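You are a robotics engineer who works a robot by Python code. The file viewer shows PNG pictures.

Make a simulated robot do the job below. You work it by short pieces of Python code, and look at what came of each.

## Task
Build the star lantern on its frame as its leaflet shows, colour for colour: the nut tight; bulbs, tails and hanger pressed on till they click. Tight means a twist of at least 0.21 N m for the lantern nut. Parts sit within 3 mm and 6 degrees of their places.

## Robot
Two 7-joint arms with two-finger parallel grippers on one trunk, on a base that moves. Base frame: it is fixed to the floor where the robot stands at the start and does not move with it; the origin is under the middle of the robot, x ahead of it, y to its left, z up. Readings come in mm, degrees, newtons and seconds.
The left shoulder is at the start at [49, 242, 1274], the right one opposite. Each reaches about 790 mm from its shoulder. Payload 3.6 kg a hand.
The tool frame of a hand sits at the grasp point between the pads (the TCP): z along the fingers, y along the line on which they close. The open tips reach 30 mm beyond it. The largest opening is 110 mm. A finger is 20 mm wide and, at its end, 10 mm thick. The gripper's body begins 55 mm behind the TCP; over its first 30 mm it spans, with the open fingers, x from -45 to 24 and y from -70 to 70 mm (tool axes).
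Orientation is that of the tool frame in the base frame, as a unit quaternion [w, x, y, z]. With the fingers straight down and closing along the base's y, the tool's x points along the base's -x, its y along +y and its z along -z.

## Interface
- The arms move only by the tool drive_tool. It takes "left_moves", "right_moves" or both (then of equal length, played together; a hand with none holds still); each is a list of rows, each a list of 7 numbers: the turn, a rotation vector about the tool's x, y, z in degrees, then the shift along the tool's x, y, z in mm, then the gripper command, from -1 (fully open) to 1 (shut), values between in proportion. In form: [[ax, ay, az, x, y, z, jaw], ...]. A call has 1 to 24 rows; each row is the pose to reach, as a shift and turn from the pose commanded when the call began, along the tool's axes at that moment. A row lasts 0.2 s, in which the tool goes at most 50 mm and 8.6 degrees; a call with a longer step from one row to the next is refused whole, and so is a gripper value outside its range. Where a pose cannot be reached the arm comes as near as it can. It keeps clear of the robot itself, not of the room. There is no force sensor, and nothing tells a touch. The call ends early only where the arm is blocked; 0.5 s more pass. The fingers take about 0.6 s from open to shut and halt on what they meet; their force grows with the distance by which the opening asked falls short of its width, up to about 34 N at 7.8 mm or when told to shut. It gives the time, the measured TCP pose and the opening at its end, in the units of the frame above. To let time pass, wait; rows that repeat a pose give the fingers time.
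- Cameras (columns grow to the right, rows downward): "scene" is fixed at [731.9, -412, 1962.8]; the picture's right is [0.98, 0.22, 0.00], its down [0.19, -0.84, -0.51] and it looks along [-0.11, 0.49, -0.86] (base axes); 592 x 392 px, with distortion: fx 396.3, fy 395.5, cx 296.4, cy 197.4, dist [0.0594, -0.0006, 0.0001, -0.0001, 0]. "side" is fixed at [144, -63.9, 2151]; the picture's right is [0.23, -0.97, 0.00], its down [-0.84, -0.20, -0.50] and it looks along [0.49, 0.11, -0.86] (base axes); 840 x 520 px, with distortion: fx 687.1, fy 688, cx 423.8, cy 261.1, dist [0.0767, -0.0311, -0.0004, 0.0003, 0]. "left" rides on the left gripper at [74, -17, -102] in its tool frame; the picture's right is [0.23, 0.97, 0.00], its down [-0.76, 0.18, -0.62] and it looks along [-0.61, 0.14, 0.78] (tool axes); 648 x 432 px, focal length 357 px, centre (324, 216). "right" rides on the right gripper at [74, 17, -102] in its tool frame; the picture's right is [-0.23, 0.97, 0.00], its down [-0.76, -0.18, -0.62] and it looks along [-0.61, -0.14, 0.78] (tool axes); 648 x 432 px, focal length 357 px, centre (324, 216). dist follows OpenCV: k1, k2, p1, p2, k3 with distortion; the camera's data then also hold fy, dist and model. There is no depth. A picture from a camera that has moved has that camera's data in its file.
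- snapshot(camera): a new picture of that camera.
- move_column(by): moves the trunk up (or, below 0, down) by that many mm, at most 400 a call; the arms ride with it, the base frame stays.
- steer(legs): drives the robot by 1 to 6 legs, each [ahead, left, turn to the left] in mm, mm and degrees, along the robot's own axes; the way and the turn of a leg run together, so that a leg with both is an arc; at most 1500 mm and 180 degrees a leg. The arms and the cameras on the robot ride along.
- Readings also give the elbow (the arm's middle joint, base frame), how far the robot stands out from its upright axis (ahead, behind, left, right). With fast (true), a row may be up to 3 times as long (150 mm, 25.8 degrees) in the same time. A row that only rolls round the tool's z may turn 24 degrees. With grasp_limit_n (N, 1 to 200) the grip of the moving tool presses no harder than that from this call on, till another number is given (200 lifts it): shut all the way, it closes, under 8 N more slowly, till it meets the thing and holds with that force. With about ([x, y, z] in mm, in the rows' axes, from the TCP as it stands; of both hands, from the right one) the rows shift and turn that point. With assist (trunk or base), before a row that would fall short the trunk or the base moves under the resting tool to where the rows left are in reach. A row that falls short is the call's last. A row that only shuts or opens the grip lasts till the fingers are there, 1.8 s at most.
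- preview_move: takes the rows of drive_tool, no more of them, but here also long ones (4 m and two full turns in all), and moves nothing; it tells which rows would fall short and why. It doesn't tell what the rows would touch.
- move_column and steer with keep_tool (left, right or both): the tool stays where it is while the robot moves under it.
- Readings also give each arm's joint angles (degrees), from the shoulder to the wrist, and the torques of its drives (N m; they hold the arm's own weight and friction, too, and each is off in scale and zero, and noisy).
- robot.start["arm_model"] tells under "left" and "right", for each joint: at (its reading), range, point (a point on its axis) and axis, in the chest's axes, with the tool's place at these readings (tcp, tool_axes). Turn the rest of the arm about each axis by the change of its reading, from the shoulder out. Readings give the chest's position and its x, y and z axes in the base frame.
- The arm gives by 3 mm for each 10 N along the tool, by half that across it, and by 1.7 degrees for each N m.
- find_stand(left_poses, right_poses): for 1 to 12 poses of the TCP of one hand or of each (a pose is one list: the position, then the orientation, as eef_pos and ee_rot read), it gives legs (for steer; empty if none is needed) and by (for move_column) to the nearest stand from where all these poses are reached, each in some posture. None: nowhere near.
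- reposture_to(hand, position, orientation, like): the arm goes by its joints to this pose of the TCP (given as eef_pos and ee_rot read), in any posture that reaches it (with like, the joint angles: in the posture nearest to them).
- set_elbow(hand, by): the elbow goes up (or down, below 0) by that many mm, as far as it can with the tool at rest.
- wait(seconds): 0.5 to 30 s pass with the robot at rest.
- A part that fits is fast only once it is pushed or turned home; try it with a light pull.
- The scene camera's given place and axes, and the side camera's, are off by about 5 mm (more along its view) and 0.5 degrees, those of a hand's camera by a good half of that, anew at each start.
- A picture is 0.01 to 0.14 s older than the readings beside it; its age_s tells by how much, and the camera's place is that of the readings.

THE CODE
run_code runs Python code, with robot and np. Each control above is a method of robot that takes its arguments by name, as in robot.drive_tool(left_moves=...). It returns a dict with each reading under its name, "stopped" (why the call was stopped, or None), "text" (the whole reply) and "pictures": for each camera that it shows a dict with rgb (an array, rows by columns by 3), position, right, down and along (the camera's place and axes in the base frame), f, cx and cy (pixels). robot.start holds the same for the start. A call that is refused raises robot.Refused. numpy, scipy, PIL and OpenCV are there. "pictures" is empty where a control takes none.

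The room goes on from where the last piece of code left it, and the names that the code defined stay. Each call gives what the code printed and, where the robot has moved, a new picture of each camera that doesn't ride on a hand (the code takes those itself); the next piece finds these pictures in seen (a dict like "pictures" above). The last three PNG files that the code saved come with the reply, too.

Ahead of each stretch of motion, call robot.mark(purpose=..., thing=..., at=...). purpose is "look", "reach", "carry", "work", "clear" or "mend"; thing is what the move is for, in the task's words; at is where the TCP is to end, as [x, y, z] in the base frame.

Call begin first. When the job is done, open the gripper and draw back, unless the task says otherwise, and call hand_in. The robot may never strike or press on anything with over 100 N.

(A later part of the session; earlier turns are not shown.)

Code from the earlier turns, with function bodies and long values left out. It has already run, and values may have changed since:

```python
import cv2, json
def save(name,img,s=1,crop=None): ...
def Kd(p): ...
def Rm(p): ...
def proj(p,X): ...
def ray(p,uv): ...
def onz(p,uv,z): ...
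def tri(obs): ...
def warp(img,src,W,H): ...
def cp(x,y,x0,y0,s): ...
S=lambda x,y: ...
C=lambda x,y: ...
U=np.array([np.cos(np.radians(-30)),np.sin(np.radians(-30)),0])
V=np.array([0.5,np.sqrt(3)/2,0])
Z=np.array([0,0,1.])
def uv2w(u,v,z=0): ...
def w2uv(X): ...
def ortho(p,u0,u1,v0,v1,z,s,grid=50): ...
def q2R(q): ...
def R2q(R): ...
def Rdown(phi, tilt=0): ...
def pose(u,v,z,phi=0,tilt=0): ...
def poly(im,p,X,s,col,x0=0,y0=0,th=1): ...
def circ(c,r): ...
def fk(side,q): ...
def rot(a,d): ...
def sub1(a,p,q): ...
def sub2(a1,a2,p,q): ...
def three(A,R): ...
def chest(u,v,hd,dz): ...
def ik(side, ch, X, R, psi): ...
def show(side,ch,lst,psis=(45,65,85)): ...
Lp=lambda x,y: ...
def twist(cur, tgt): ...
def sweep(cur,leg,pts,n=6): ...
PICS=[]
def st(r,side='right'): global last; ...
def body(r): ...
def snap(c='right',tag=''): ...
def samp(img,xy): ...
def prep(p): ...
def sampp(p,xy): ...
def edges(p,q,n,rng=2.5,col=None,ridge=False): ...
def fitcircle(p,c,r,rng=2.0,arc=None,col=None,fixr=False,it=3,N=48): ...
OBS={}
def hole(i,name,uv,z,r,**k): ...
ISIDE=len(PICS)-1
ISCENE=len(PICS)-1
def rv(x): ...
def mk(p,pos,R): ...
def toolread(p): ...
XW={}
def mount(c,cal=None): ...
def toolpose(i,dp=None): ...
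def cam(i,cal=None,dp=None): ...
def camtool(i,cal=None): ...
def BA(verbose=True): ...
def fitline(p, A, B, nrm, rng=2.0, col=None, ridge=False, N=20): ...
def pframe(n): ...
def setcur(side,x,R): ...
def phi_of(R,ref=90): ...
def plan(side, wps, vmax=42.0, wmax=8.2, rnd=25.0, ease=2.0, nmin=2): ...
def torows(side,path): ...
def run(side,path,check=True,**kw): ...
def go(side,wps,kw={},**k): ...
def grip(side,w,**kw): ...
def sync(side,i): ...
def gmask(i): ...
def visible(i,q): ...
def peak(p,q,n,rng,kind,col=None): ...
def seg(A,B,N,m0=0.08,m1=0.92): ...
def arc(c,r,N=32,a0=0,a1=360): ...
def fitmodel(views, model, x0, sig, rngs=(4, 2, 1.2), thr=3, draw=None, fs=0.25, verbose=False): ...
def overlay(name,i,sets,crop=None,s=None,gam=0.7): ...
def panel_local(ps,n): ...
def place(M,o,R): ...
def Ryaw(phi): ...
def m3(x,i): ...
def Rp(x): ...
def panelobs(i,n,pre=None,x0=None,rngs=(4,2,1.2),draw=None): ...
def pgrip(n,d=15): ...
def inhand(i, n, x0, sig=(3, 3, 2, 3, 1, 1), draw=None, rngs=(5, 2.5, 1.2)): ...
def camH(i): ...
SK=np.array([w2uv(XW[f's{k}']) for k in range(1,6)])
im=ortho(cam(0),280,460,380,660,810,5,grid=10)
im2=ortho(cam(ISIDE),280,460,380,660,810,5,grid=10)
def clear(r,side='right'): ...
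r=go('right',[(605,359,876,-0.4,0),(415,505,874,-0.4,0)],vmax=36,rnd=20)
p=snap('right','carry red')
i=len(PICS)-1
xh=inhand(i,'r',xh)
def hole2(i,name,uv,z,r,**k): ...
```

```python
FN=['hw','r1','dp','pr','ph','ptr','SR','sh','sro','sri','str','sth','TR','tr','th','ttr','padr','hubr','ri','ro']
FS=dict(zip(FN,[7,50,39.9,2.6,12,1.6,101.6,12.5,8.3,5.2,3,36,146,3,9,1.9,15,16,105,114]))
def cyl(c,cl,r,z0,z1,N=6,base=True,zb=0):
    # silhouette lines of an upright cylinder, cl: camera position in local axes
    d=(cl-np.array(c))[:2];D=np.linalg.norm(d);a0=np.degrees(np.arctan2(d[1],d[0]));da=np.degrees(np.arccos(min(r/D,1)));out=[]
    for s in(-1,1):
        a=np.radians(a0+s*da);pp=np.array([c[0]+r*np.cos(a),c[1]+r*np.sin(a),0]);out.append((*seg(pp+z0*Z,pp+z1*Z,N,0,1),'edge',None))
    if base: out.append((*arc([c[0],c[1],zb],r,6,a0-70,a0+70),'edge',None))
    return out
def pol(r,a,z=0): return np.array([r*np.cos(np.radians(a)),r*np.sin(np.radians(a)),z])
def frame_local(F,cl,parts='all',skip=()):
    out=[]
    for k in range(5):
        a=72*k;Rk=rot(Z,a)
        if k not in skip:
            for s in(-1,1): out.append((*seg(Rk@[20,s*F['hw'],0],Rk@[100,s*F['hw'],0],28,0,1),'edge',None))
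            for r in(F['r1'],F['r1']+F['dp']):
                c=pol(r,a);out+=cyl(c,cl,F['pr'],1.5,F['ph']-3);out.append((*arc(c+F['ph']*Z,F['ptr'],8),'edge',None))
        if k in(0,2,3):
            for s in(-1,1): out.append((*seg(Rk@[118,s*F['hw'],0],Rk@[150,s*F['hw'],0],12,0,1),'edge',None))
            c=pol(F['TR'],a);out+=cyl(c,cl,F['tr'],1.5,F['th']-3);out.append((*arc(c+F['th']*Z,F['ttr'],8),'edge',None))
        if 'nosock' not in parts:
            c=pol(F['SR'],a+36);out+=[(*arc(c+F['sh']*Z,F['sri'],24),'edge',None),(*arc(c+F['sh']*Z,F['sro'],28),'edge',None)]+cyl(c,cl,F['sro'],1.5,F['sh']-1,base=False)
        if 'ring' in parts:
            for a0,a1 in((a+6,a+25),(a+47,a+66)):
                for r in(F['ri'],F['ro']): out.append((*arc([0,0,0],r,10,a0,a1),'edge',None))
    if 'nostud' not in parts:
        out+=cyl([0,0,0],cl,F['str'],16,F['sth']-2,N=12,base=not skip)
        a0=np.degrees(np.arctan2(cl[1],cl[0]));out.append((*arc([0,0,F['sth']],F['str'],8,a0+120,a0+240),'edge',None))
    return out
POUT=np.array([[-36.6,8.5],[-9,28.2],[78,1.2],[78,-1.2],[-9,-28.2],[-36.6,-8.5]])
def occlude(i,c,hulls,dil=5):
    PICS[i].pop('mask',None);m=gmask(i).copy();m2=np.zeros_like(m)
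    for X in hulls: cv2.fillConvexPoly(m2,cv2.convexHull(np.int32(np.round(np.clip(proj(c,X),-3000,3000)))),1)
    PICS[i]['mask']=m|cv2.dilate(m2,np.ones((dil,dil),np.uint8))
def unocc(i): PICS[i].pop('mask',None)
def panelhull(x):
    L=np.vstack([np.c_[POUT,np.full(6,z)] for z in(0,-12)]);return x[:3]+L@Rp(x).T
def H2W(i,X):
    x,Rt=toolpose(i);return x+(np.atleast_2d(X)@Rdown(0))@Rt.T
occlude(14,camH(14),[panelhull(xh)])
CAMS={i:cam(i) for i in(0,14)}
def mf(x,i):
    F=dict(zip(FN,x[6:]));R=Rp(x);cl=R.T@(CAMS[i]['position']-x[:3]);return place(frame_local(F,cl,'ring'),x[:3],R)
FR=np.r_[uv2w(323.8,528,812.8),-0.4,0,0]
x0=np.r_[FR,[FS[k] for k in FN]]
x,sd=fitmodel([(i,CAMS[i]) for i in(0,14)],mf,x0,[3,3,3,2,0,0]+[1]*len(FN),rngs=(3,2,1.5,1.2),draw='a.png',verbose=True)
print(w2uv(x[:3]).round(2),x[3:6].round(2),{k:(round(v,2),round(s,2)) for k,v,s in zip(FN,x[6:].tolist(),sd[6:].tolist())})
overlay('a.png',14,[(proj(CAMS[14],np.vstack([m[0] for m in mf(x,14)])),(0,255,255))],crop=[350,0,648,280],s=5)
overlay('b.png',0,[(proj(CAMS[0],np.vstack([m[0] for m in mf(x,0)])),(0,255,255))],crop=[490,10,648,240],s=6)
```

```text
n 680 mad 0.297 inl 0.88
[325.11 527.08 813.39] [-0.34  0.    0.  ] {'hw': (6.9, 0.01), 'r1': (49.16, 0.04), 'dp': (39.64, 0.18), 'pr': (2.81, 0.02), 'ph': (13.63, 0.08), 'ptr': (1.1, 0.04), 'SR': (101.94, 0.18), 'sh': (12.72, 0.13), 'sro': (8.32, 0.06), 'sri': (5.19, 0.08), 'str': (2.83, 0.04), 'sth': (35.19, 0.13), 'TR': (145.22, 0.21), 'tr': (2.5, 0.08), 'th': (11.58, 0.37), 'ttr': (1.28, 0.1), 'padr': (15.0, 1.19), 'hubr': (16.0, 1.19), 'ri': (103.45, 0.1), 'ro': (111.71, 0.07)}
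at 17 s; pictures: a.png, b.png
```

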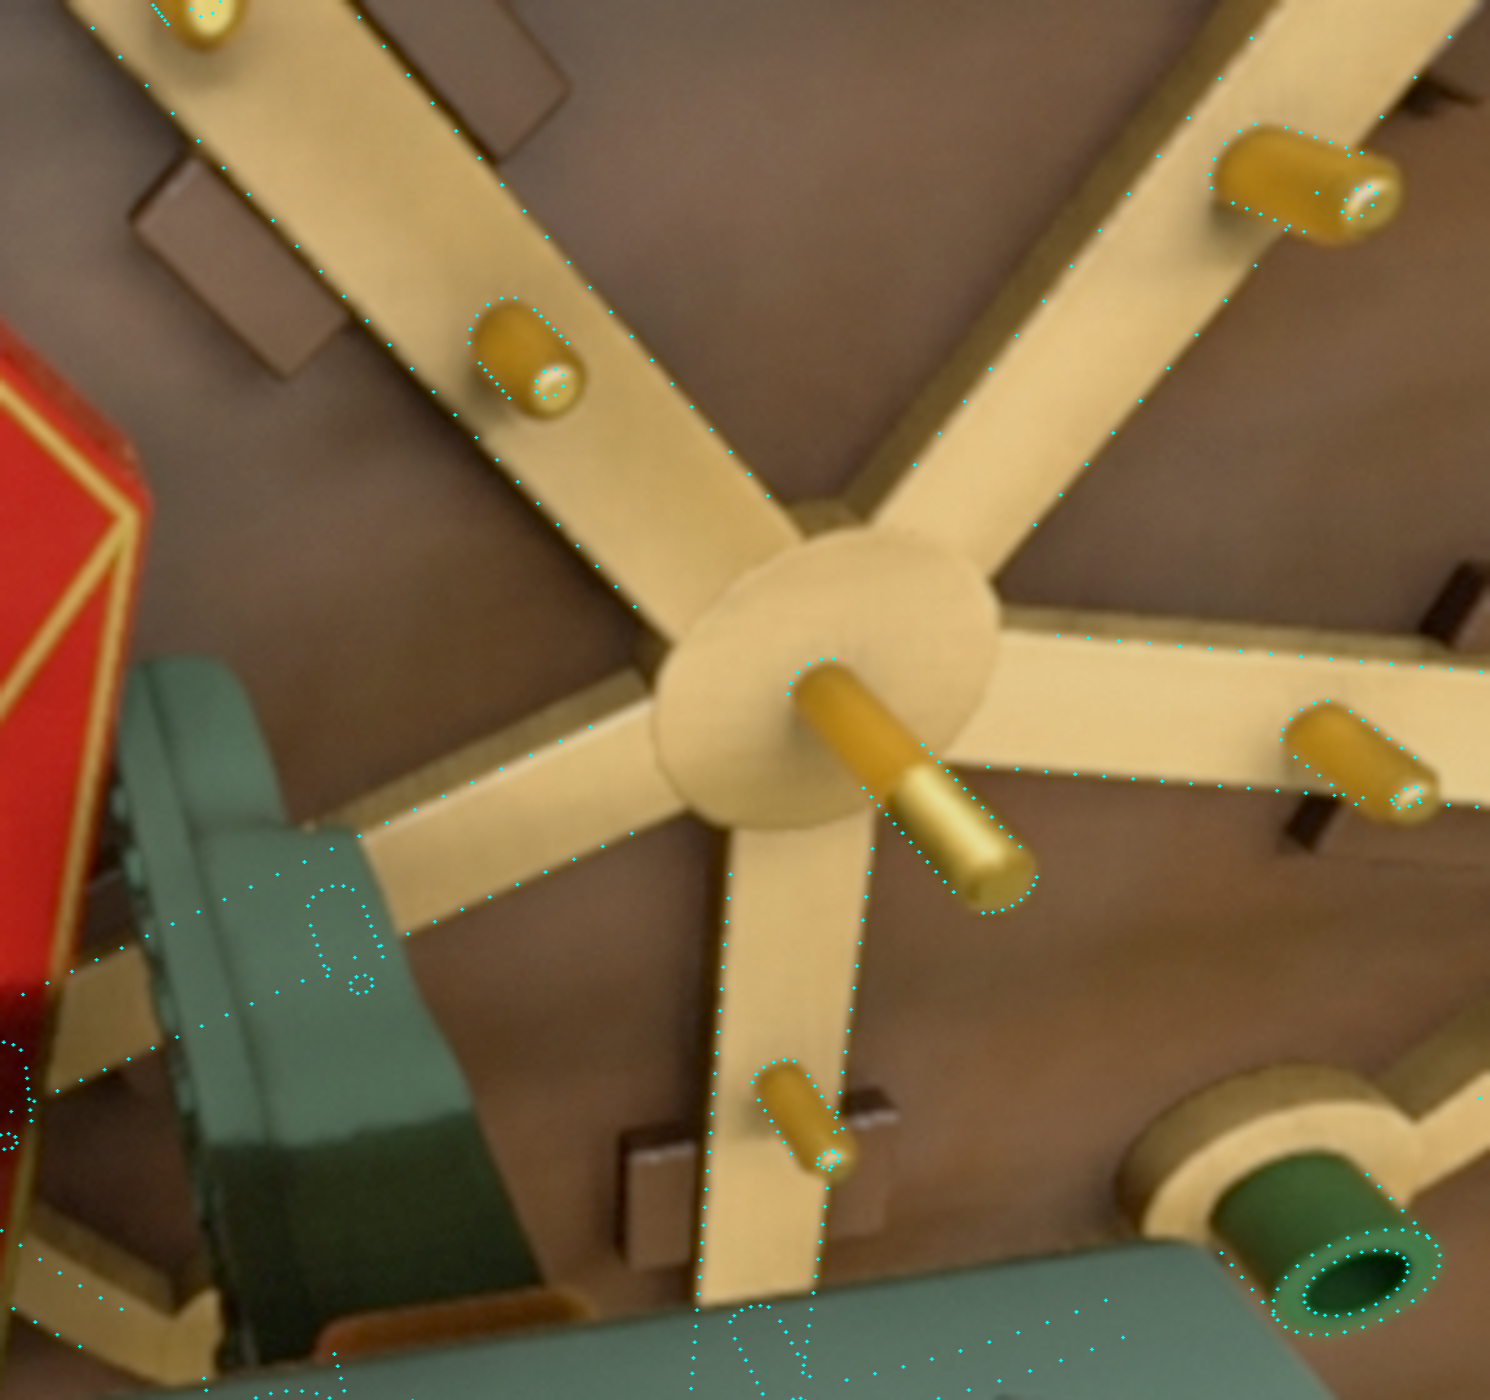

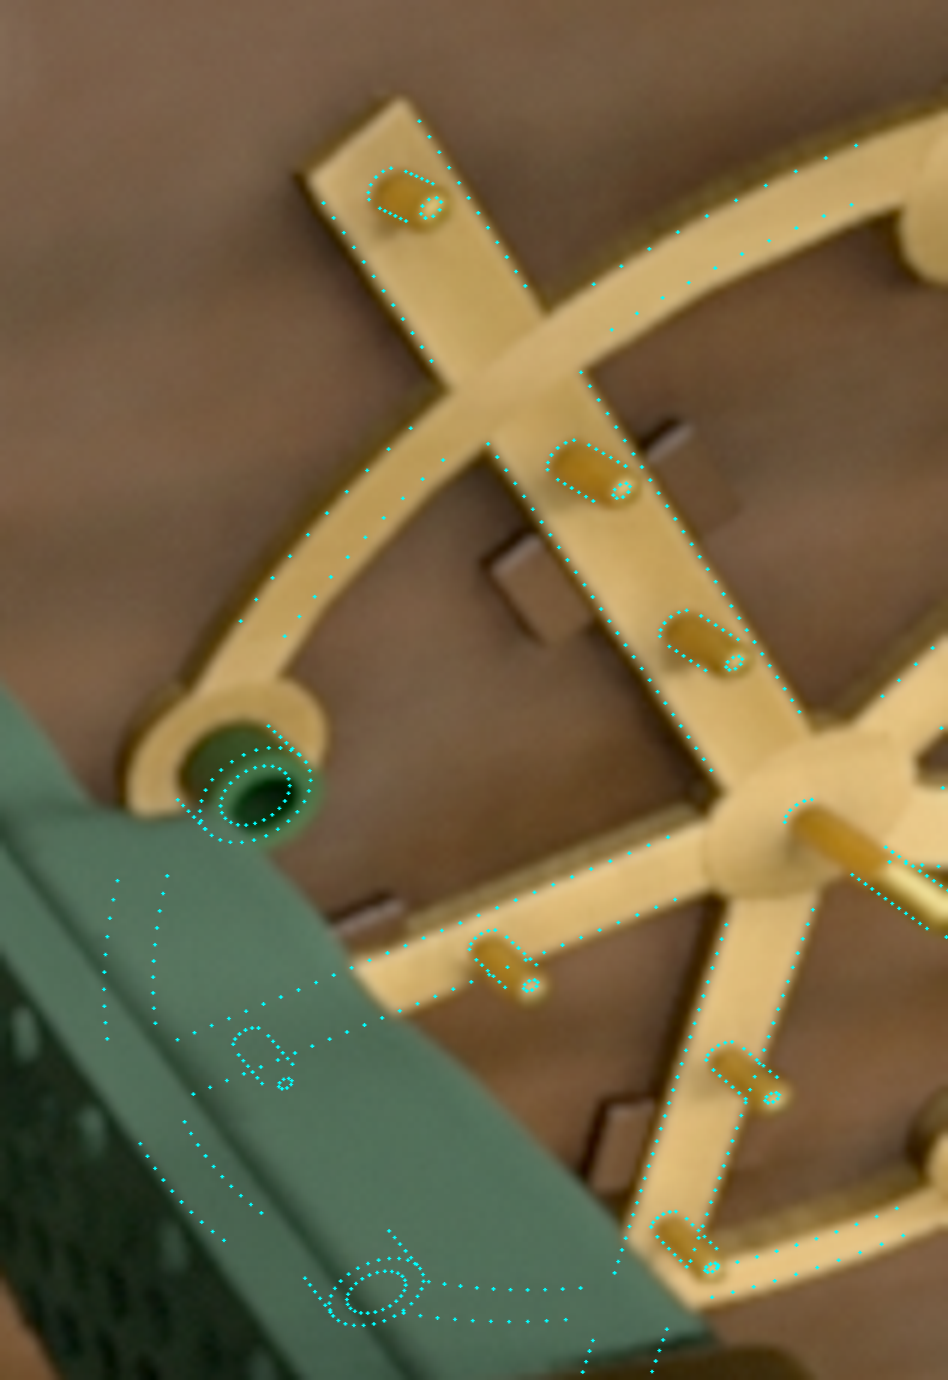

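```python
def tiparc(c,cl,r,z,N=6):
    d=cl-np.array(c);a0=np.degrees(np.arctan2(d[1],d[0]));return (*arc([c[0],c[1],z],r,N,a0+125,a0+235),'edge',None)
def frame_local(F,cl,parts='',skip=()):
    out=[]
    for k in range(5):
        a=72*k;Rk=rot(Z,a)
        if k not in skip:
            for s in(-1,1): out.append((*seg(Rk@[20,s*F['hw'],0],Rk@[100,s*F['hw'],0],28,0,1),'edge',None))
            for r in(F['r1'],F['r1']+F['dp']):
                c=pol(r,a);out+=cyl(c,cl,F['pr'],1.5,F['ph']-2);out.append(tiparc(c,cl,F['pr'],F['ph']))
        if k in(0,2,3):
            for s in(-1,1): out.append((*seg(Rk@[118,s*F['hw'],0],Rk@[149,s*F['hw'],0],12,0,1),'edge',None))
            out.append((*seg(Rk@[F['hubr'],-5,0],Rk@[F['hubr'],5,0],5,0,1),'edge',None))
            c=pol(F['TR'],a);out+=cyl(c,cl,F['tr'],1.5,F['th']-2);out.append(tiparc(c,cl,F['tr'],F['th']))
        if 'nosock' not in parts:
            c=pol(F['SR'],a+36);out+=[(*arc(c+F['sh']*Z,F['sri'],24),'edge',None),(*arc(c+F['sh']*Z,F['sro'],28),'edge',None)]+cyl(c,cl,F['sro'],1.5,F['sh']-1,base=True,zb=0.3)
        if 'ring' in parts:
            for a0,a1 in((a+6,a+25),(a+47,a+66)):
                for r in(F['ri'],F['ro']): out.append((*arc([0,0,0],r,10,a0,a1),'edge',None))
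    if 'nostud' not in parts:
        out+=cyl([0,0,0],cl,F['str'],16,F['sth']-2,N=12,base=not skip);out.append(tiparc([0,0,0],cl,F['str'],F['sth'],8))
    return out
FS.update(hw=6.95,r1=49.7,dp=39.9,pr=2.8,ph=12.8,SR=101,sh=14,sro=8.2,sri=5.2,str=2.85,sth=35.2,TR=146,tr=2.8,th=10.5,hubr=154,ri=102.5,ro=112)
VI=[ISIDE,0,14];CAMS={i:cam(i) for i in VI};nF=len(FN)
def mf(x,i):
    k=VI.index(i);F=dict(zip(FN,x[6:6+nF]));xx=x[:6]+x[6+nF+6*k:12+nF+6*k];R=Rp(xx);cl=R.T@(CAMS[i]['position']-xx[:3]);return place(frame_local(F,cl,'ring'),xx[:3],R)
FR=np.r_[uv2w(324.4,527.6,812.3),-0.35,0,0]
x0=np.r_[FR,[FS[k] for k in FN],np.zeros(6*len(VI))]
x,sd=fitmodel([(i,CAMS[i]) for i in VI],mf,x0,[3,3,3,2,0,0]+[1.5]*nF+[.7,.7,1,.1,.1,.1]*len(VI),rngs=(2.5,2,1.5,1.2,1.0),verbose=True)
print(w2uv(x[:3]).round(2),x[3:6].round(2),{k:(round(v,2),round(s,2)) for k,v,s in zip(FN,x[6:].tolist(),sd[6:].tolist())});print(x[6+nF:].reshape(-1,6).round(2))
overlay('a.png',14,[(proj(CAMS[14],np.vstack([m[0] for m in mf(x,14)])),(0,255,255))],crop=[350,0,648,280],s=5)
overlay('b.png',0,[(proj(CAMS[0],np.vstack([m[0] for m in mf(x,0)])),(0,255,255))],crop=[490,10,648,240],s=6)
overlay('c.png',ISIDE,[(proj(CAMS[ISIDE],np.vstack([m[0] for m in mf(x,ISIDE)])),(0,255,255))],s=8)
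```

```text
n 1935 mad 0.256 inl 0.92
[324.07 528.37 812.33] [-0.34  0.    0.  ] {'hw': (6.94, 0.01), 'r1': (49.57, 0.07), 'dp': (40.24, 0.1), 'pr': (2.87, 0.02), 'ph': (13.37, 0.09), 'ptr': (1.6, 1.54), 'SR': (101.91, 0.12), 'sh': (13.79, 0.08), 'sro': (8.32, 0.03), 'sri': (8.38, 0.05), 'str': (2.76, 0.04), 'sth': (35.57, 0.11), 'TR': (145.58, 0.18), 'tr': (2.96, 0.06), 'th': (6.98, 0.3), 'ttr': (1.9, 1.54), 'padr': (15.0, 1.54), 'hubr': (155.86, 0.23), 'ri': (102.15, 0.12), 'ro': (112.93, 0.12)}
[[-0.06  0.85  0.26 -0.03  0.31  0.06]
 [-0.05 -0.07  0.22  0.   -0.37  0.08]
 [ 0.11 -0.49 -0.52  0.03 -0.2  -0.06]]
at 17 s; pictures: a.png, b.png, c.png
```

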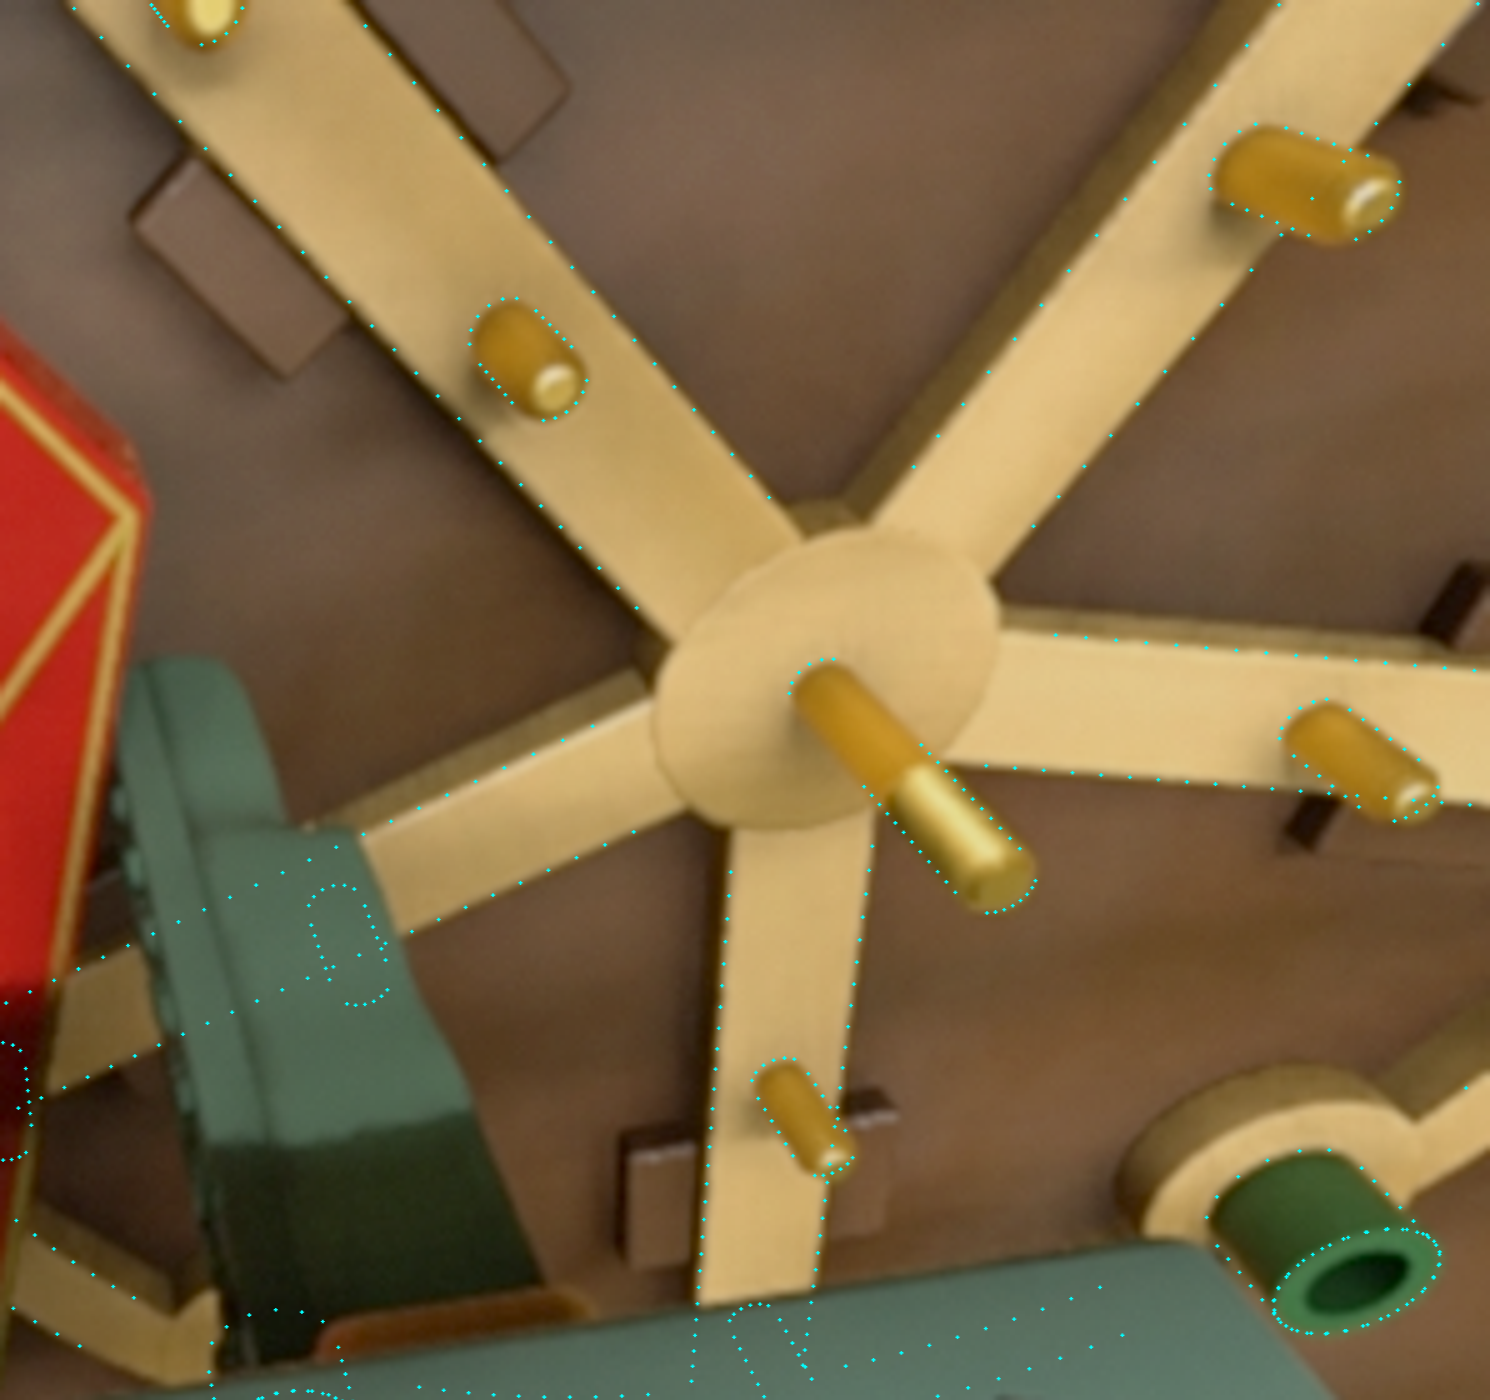

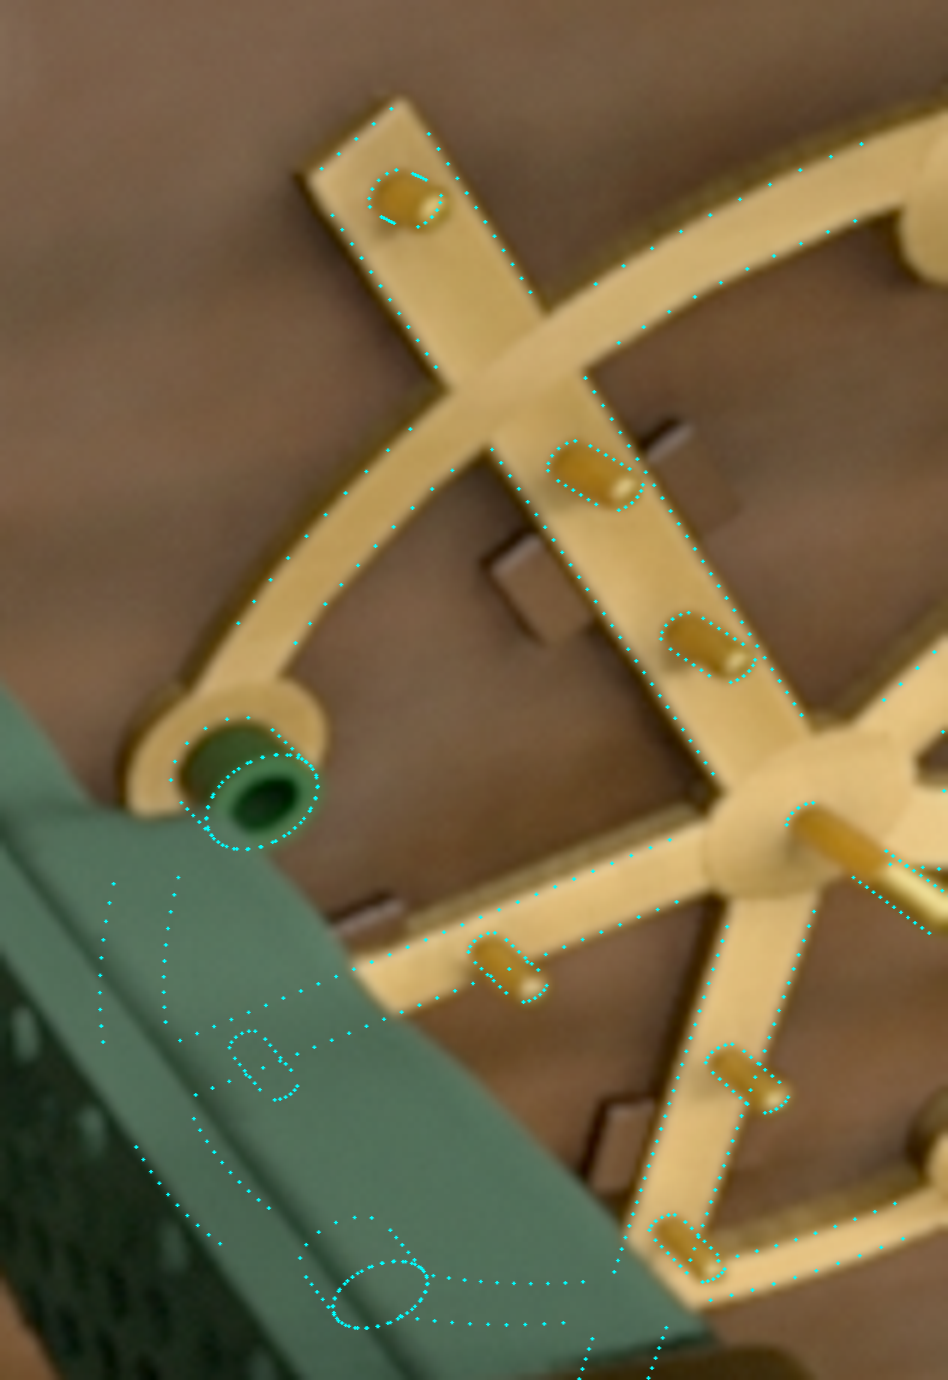

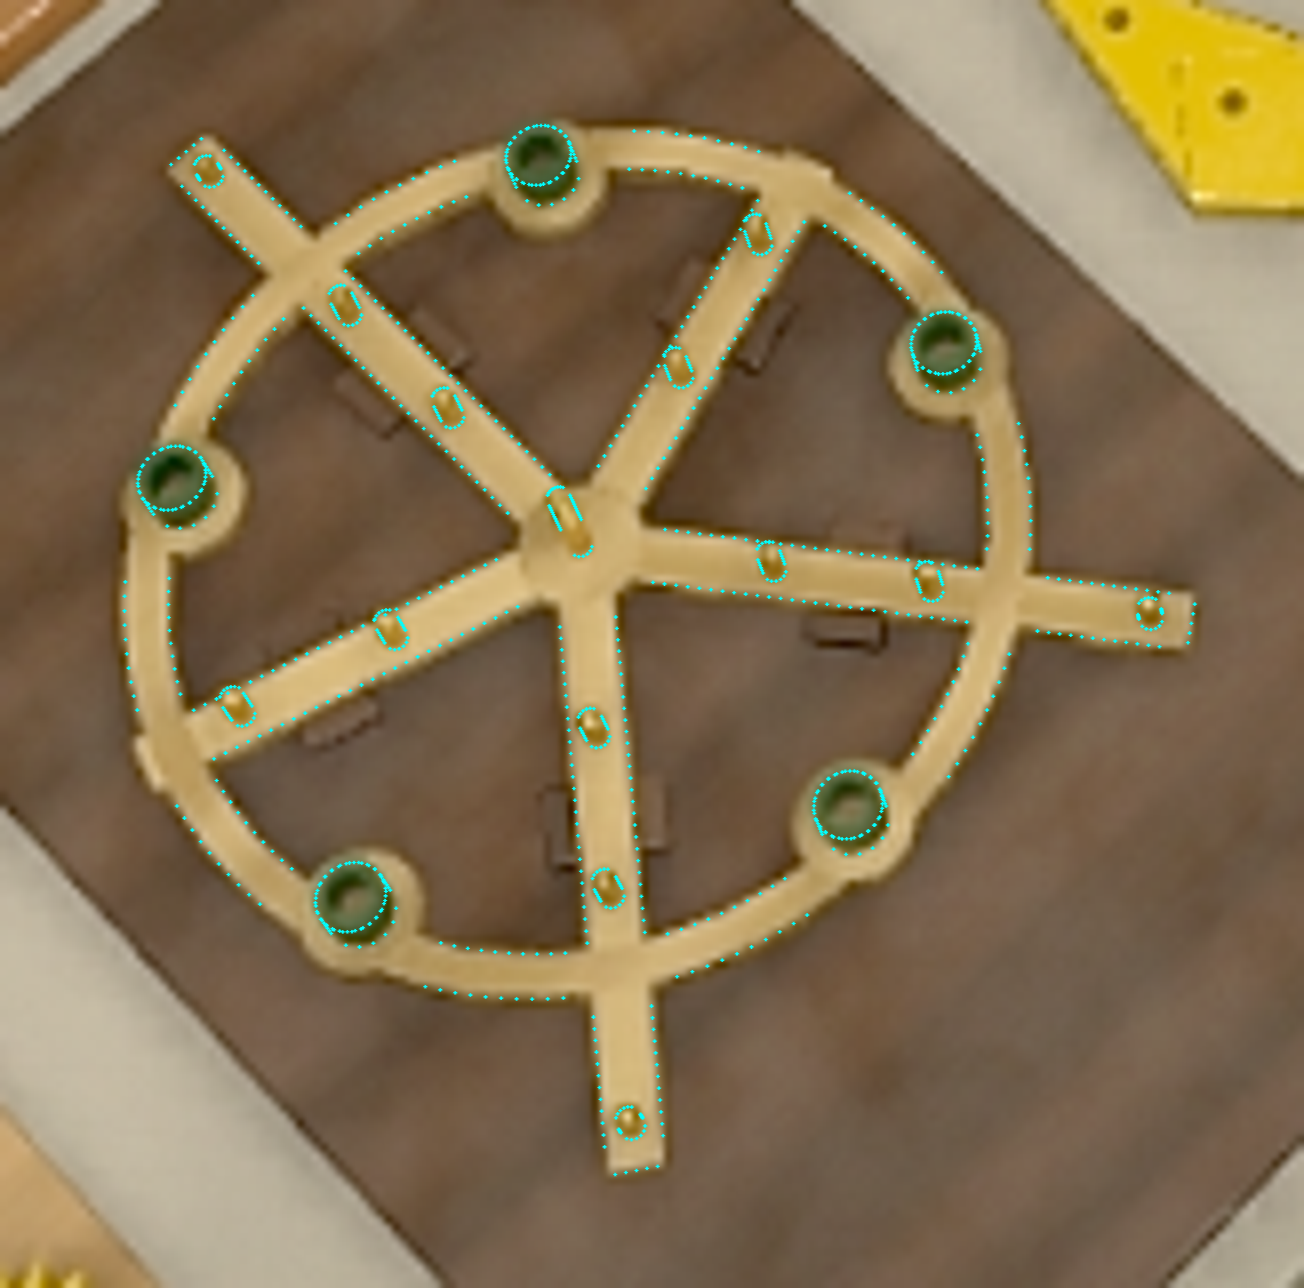

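```python
FS.update(dict(zip(FN,x[6:6+nF].tolist())));FS.update(r1=49.85,dp=39.88,sri=5.2,th=8.5)
FR=np.r_[x[:3]+x[6+nF+12:6+nF+15],x[3],0,0];print(w2uv(FR[:3]))
def ptarget(k,xh,FR,flip=False):
    # TCP pose that puts the held point's holes over spoke k, its underside on the frame
    h1=FR[:3]+Ryaw(FR[3])@pol(FS['r1'],72*k,12);phi=FR[3]+72*k-xh[3]
    return w2uv(h1-rot(Z,phi)@xh[:3]),phi
tg,ph=ptarget(0,xh,FR);print(tg,ph)
sync('right',14)
r=go('right',[(385,598,869,ph,0),(tg[0],tg[1],tg[2]+19,ph,0)],vmax=28,rnd=30);print(clear(r))
p=snap('right','hover top');save('r.png',p['rgb'],2);i=len(PICS)-1
xh=inhand(i,'r',xh)
```

```text
[324.40677951 527.99955838 811.81406487]
[324.40302517 593.95908838 845.63784763] -0.4341507250252648
sync: actual-assumed [-0.14  0.11 -1.37] [-0.07 -0.4  -0.21]
right t 18.8 stop None tcp [323.8 594.2 866.3] phi -0.41 zax [-0.04  0.16] w 45.3 q [65.6, 13.1, -53.5, 80.7, 101.3, -135.9, 101.7] elb [526. 399. 990.]
(np.float64(20.7), np.float64(39.3), np.float64(154.5))
pic 15 right hover top
n 192 mad 0.164 inl 0.94
in hand [  0.44 -16.11 -21.79] [0.12 0.1  0.37] sd [0.02 0.01 0.05 0.03 0.07 0.1 ]
at 19 s; pictures: scene, side, r.png
```

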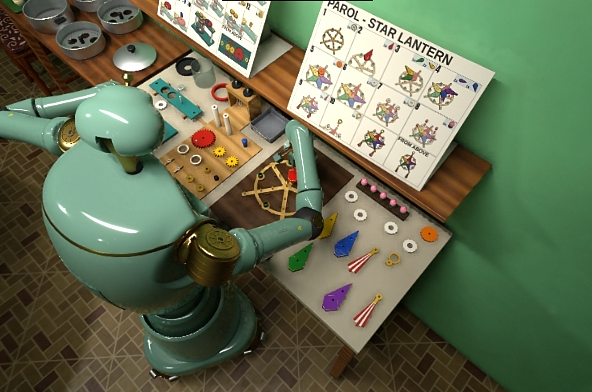

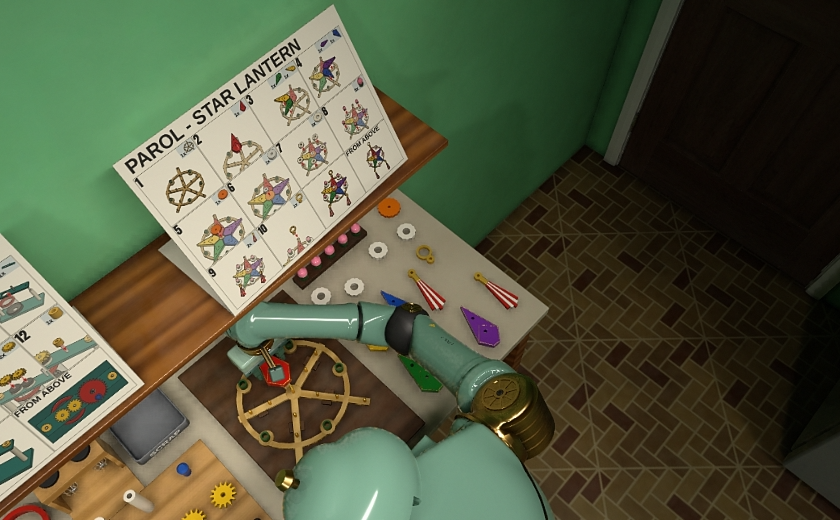

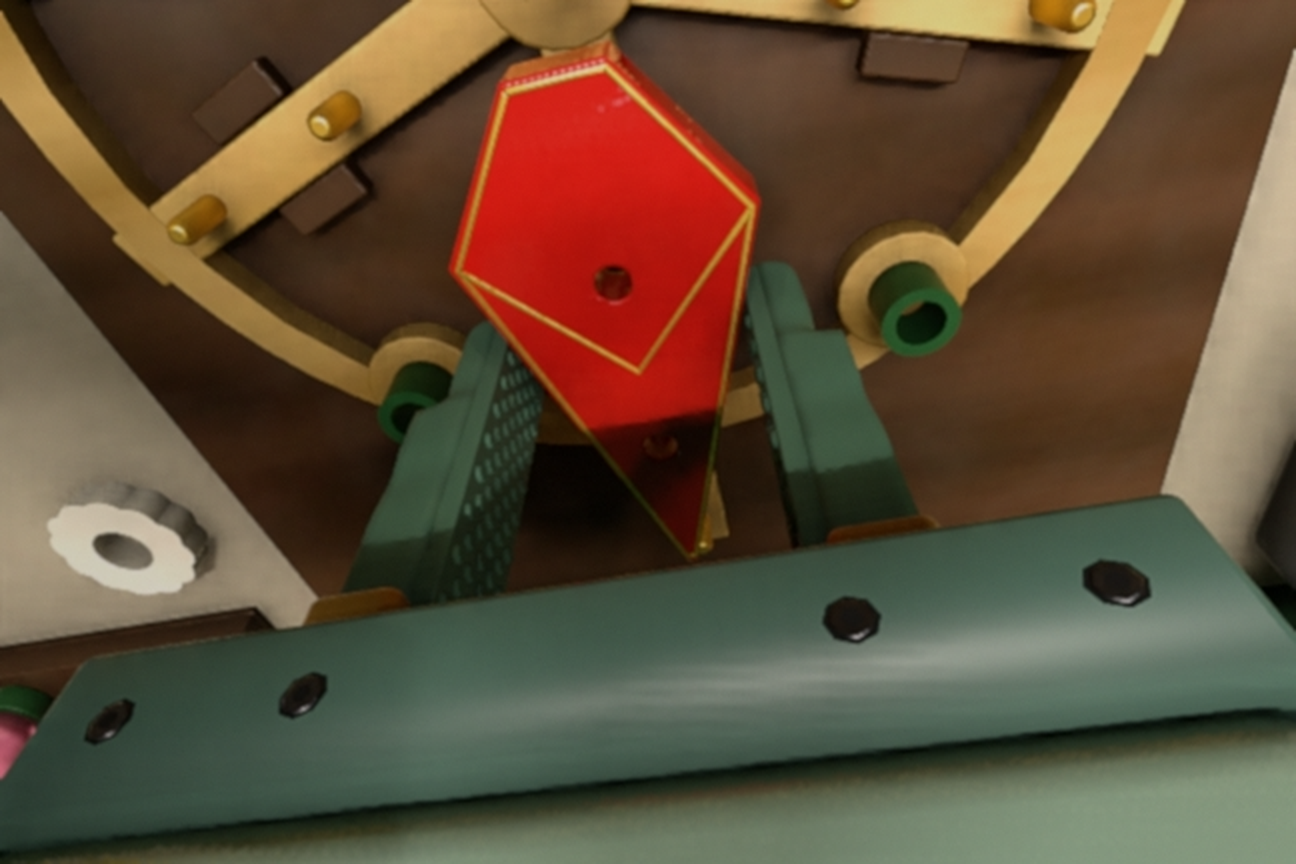

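```python
hole2(15,'w1',Lp(122,549),806,8.6)
occlude(15,camH(15),[panelhull(xh)])
VI=[0,14,15];CAMS={i:cam(i) for i in VI}
x0=np.r_[FR,[FS[k] for k in FN],np.zeros(6*len(VI))]
sg=[0 if k in('dp','ptr','ttr','padr') else 1 for k in FN]
x,sd=fitmodel([(i,CAMS[i]) for i in VI],mf,x0,[3,3,3,2,0,0]+sg+[.8,.8,.8,.15,.15,.15]*len(VI),rngs=(3,2,1.5,1.2,1.0),verbose=True)
print(w2uv(x[:3]).round(2),x[3:6].round(2),{k:(round(v,2),round(s,2)) for k,v,s in zip(FN,x[6:].tolist(),sd[6:].tolist())});print(x[6+nF:].reshape(-1,6).round(2))
overlay('a.png',15,[(proj(CAMS[15],np.vstack([m[0] for m in mf(x,15)])),(0,255,255))],crop=[0,0,300,240],s=5)
overlay('b.png',15,[(proj(CAMS[15],np.vstack([m[0] for m in mf(x,15)])),(0,255,255))],crop=[320,0,620,300],s=5)
```

```text
15 w1 [510.67 653.08 806.  ] 8.77 0.11
n 834 mad 0.29 inl 0.91
[324.49 528.25 811.94] [-0.37  0.    0.  ] {'hw': (6.93, 0.02), 'r1': (49.5, 0.09), 'dp': (39.88, 0.0), 'pr': (2.86, 0.02), 'ph': (13.4, 0.08), 'ptr': (1.6, 0.0), 'SR': (101.62, 0.19), 'sh': (14.06, 0.13), 'sro': (8.28, 0.05), 'sri': (5.22, 0.05), 'str': (2.8, 0.05), 'sth': (35.44, 0.13), 'TR': (146.27, 0.33), 'tr': (2.49, 0.09), 'th': (8.98, 0.42), 'ttr': (1.9, 0.0), 'padr': (15.0, 0.0), 'hubr': (156.05, 0.25), 'ri': (102.03, 0.15), 'ro': (112.86, 0.16)}
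[[-0.32  0.21  0.63 -0.01 -0.31  0.13]
 [-0.18 -0.27  0.03  0.07 -0.25 -0.08]
 [ 0.62  0.06 -0.68 -0.06  0.81  0.04]]
at 19 s; pictures: a.png, b.png
```

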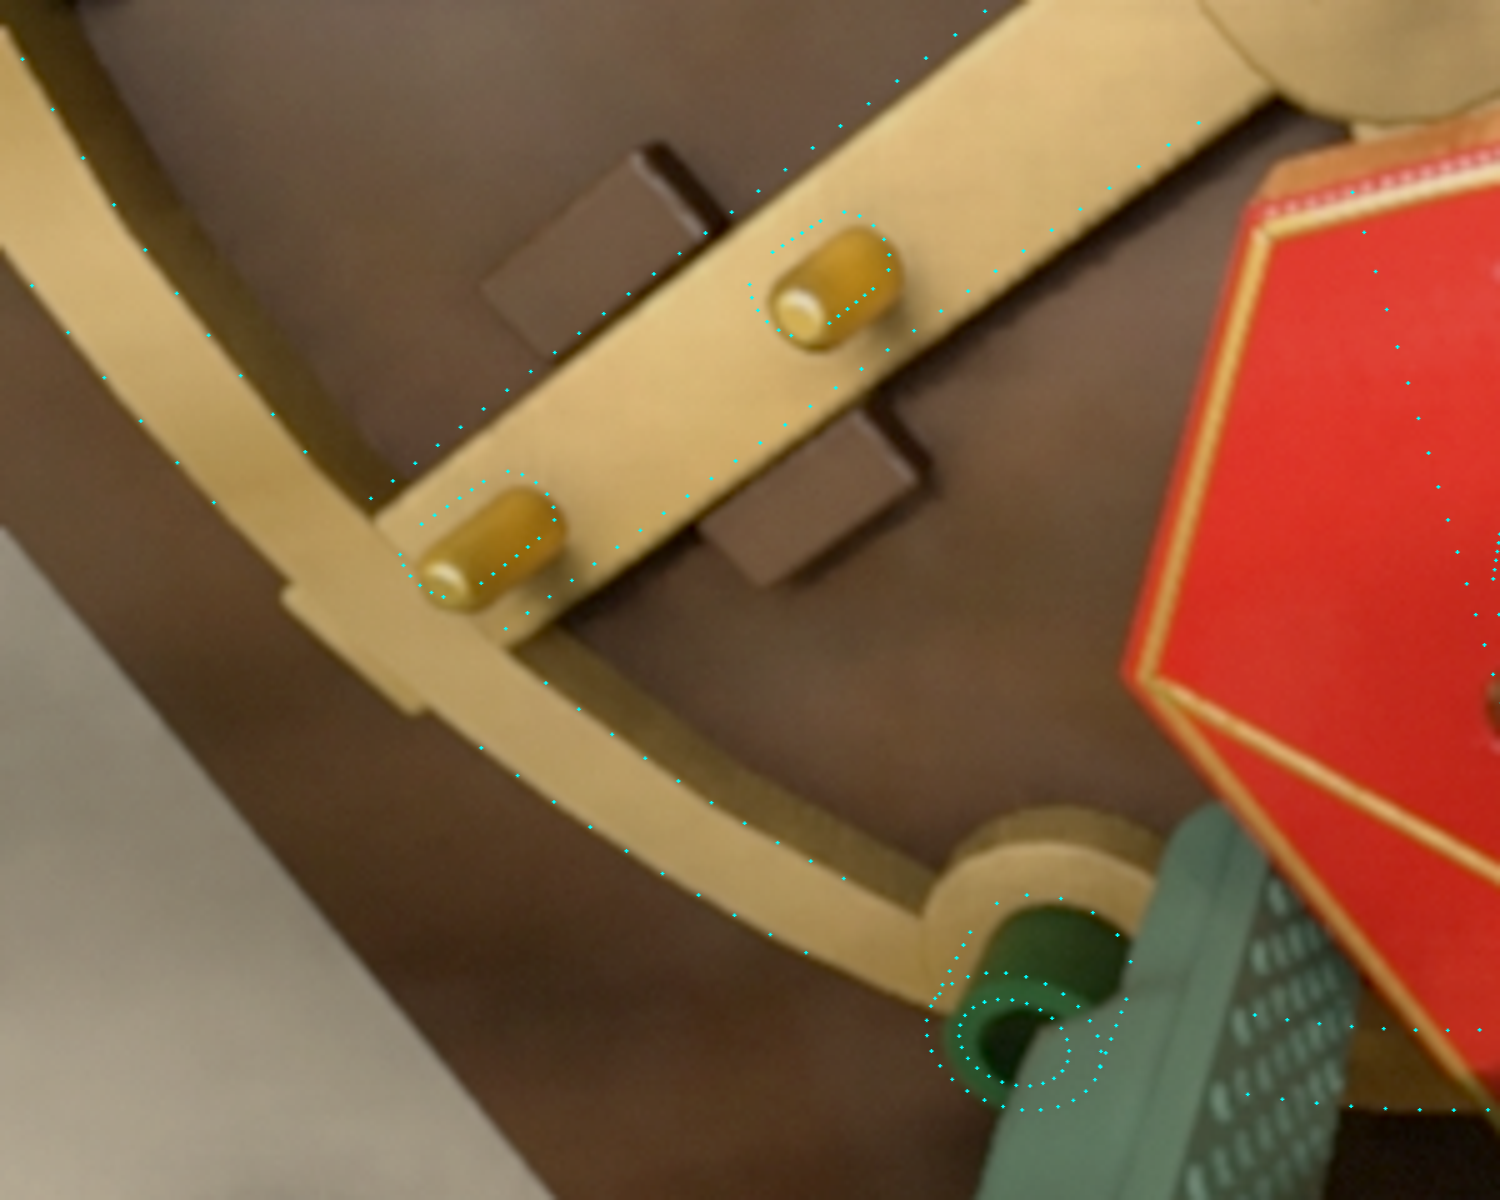

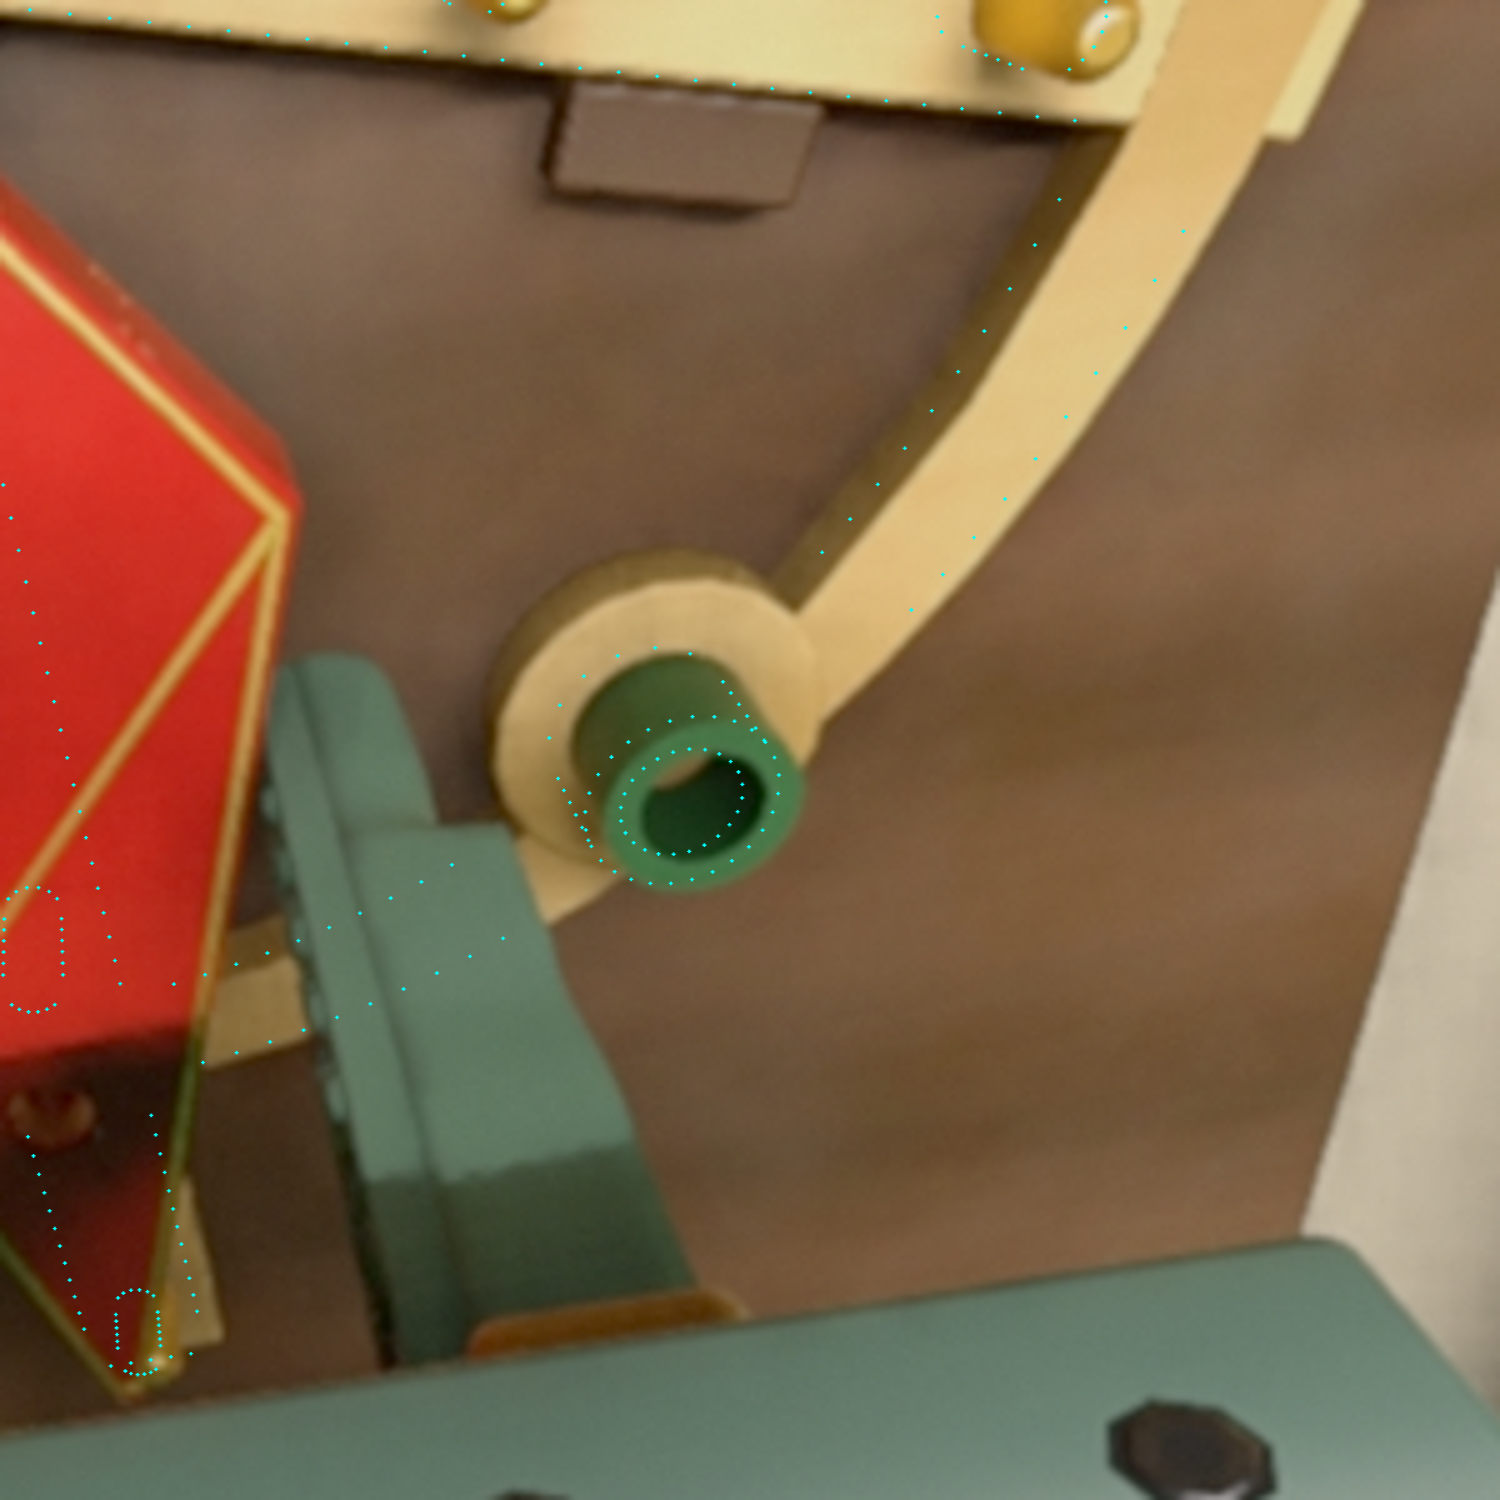

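```python
def gradimg(i,sg=1.0):
    p=PICS[i]
    if 'grad' not in p:
        g=cv2.GaussianBlur(np.sqrt(p['rgb'].astype(np.float32))*16,(0,0),sg);p['grad']=(cv2.Sobel(g,cv2.CV_32F,1,0)/8,cv2.Sobel(g,cv2.CV_32F,0,1)/8)
    return p['grad']
def coarse(i,c,M,rng=(4,4,3),step=0.5,cap=12):
    X=np.vstack([m[0] for m in M]);Tn=np.vstack([m[1] for m in M]);q=proj(c,X);ok=visible(i,q);X,Tn,q=X[ok],Tn[ok],q[ok]
    tq=proj(c,X+0.01*Tn)-q;n=np.stack([-tq[:,1],tq[:,0]],1);n/=np.linalg.norm(n,axis=1,keepdims=True)
    Jm=np.stack([(proj(c,X+0.1*a)-q)*10 for a in(U,V,Z)],0)
    G=np.array(np.meshgrid(*[np.arange(-r,r+1e-6,step) for r in rng],indexing='ij')).reshape(3,-1).T
    qq=(q[None]+np.einsum('gk,knd->gnd',G,Jm)).astype(np.float32);gx,gy=gradimg(i)
    a=cv2.remap(gx,qq[...,0],qq[...,1],cv2.INTER_LINEAR);b=cv2.remap(gy,qq[...,0],qq[...,1],cv2.INTER_LINEAR)
    sc=np.minimum(np.linalg.norm(a*n[None,:,0:1]+b*n[None,:,1:2],axis=2),cap).mean(1);k=np.argmax(sc)
    return uv2w(*G[k]),sc[k]
def framefit(i,parts='ring',skip=(),x0=None,draw=None,crop=None,sig=(2,2,1.5,1,.15,.15),extra=None):
    c=cam(i);x0=FR.copy() if x0 is None else np.array(x0)
    def m(x,i):
        R=Rp(x);M=frame_local(FS,R.T@(c['position']-x[:3]),parts,skip)
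        if extra: M=M+extra(R.T@(c['position']-x[:3]))
        return place(M,x[:3],R)
    d,sc=coarse(i,c,m(x0,i));x1=x0.copy();x1[:3]+=d
    x,sd=fitmodel([(i,c)],m,x1,sig,rngs=(2,1.5,1.2),verbose=True)
    print('frame',i,'coarse',w2uv(d).round(1),'->',w2uv(x[:3]).round(2),x[3:].round(2),'sd',sd.round(2))
    if draw:
        q=proj(c,np.vstack([a[0] for a in m(x,i)]));overlay(draw,i,[(q[visible(i,q)],(0,255,255))],crop=crop or [0,0,648,330],s=None if crop else 3)
    return x
FS.update(SR=101.4,sh=14)
xs={i:framefit(i) for i in VI}
x0=np.r_[FR,[FS[k] for k in FN],np.concatenate([xs[i]-FR for i in VI])]
x,sd=fitmodel([(i,CAMS[i]) for i in VI],mf,x0,[0]*6+sg+[2,2,2,.5,.2,.2]*len(VI),rngs=(1.5,1.2,1.0),verbose=True)
print({k:(round(v,2),round(s,2)) for k,v,s in zip(FN,x[6:].tolist(),sd[6:].tolist())});print([(w2uv(FR[:3]+a[:3]).round(2),(FR[3:]+a[3:]).round(2)) for a in x[6+nF:].reshape(-1,6)])
overlay('a.png',15,[(proj(CAMS[15],np.vstack([m[0] for m in mf(x,15)])),(0,255,255))],crop=[0,0,620,300],s=3)
```

```text
n 341 mad 0.284 inl 0.91
frame 0 coarse [-2.   1.5  0. ] -> [324.35 527.93 813.03] [-0.26 -0.55  0.18] sd [0.1  0.32 0.33 0.03 0.09 0.11]
n 353 mad 0.353 inl 0.88
frame 14 coarse [-0.5  1.  -1. ] -> [324.29 528.22 811.55] [-0.32 -0.03 -0.03] sd [0.02 0.09 0.11 0.02 0.05 0.05]
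n 307 mad 0.296 inl 0.86
frame 15 coarse [-1.   1.5  1. ] -> [323.46 529.29 812.95] [-0.29 -0.04 -0.03] sd [0.03 0.03 0.05 0.02 0.05 0.04]
n 994 mad 0.283 inl 0.95
{'hw': (6.92, 0.01), 'r1': (49.47, 0.08), 'dp': (39.88, 0.0), 'pr': (2.87, 0.01), 'ph': (13.48, 0.07), 'ptr': (1.6, 0.0), 'SR': (101.57, 0.13), 'sh': (13.91, 0.09), 'sro': (8.35, 0.03), 'sri': (5.31, 0.03), 'str': (2.79, 0.05), 'sth': (35.41, 0.13), 'TR': (145.71, 0.22), 'tr': (2.68, 0.07), 'th': (8.29, 0.21), 'ttr': (1.9, 0.0), 'padr': (15.0, 0.0), 'hubr': (155.66, 0.22), 'ri': (101.84, 0.12), 'ro': (112.57, 0.13)}
[(array([324.8 , 527.6 , 813.49]), array([-0.34, -0.41,  0.21])), (array([324.55, 527.83, 812.16]), array([-0.31, -0.19, -0.11])), (array([323.55, 529.25, 813.47]), array([-0.24, -0.15,  0.06]))]
at 19 s; pictures: a.png
```

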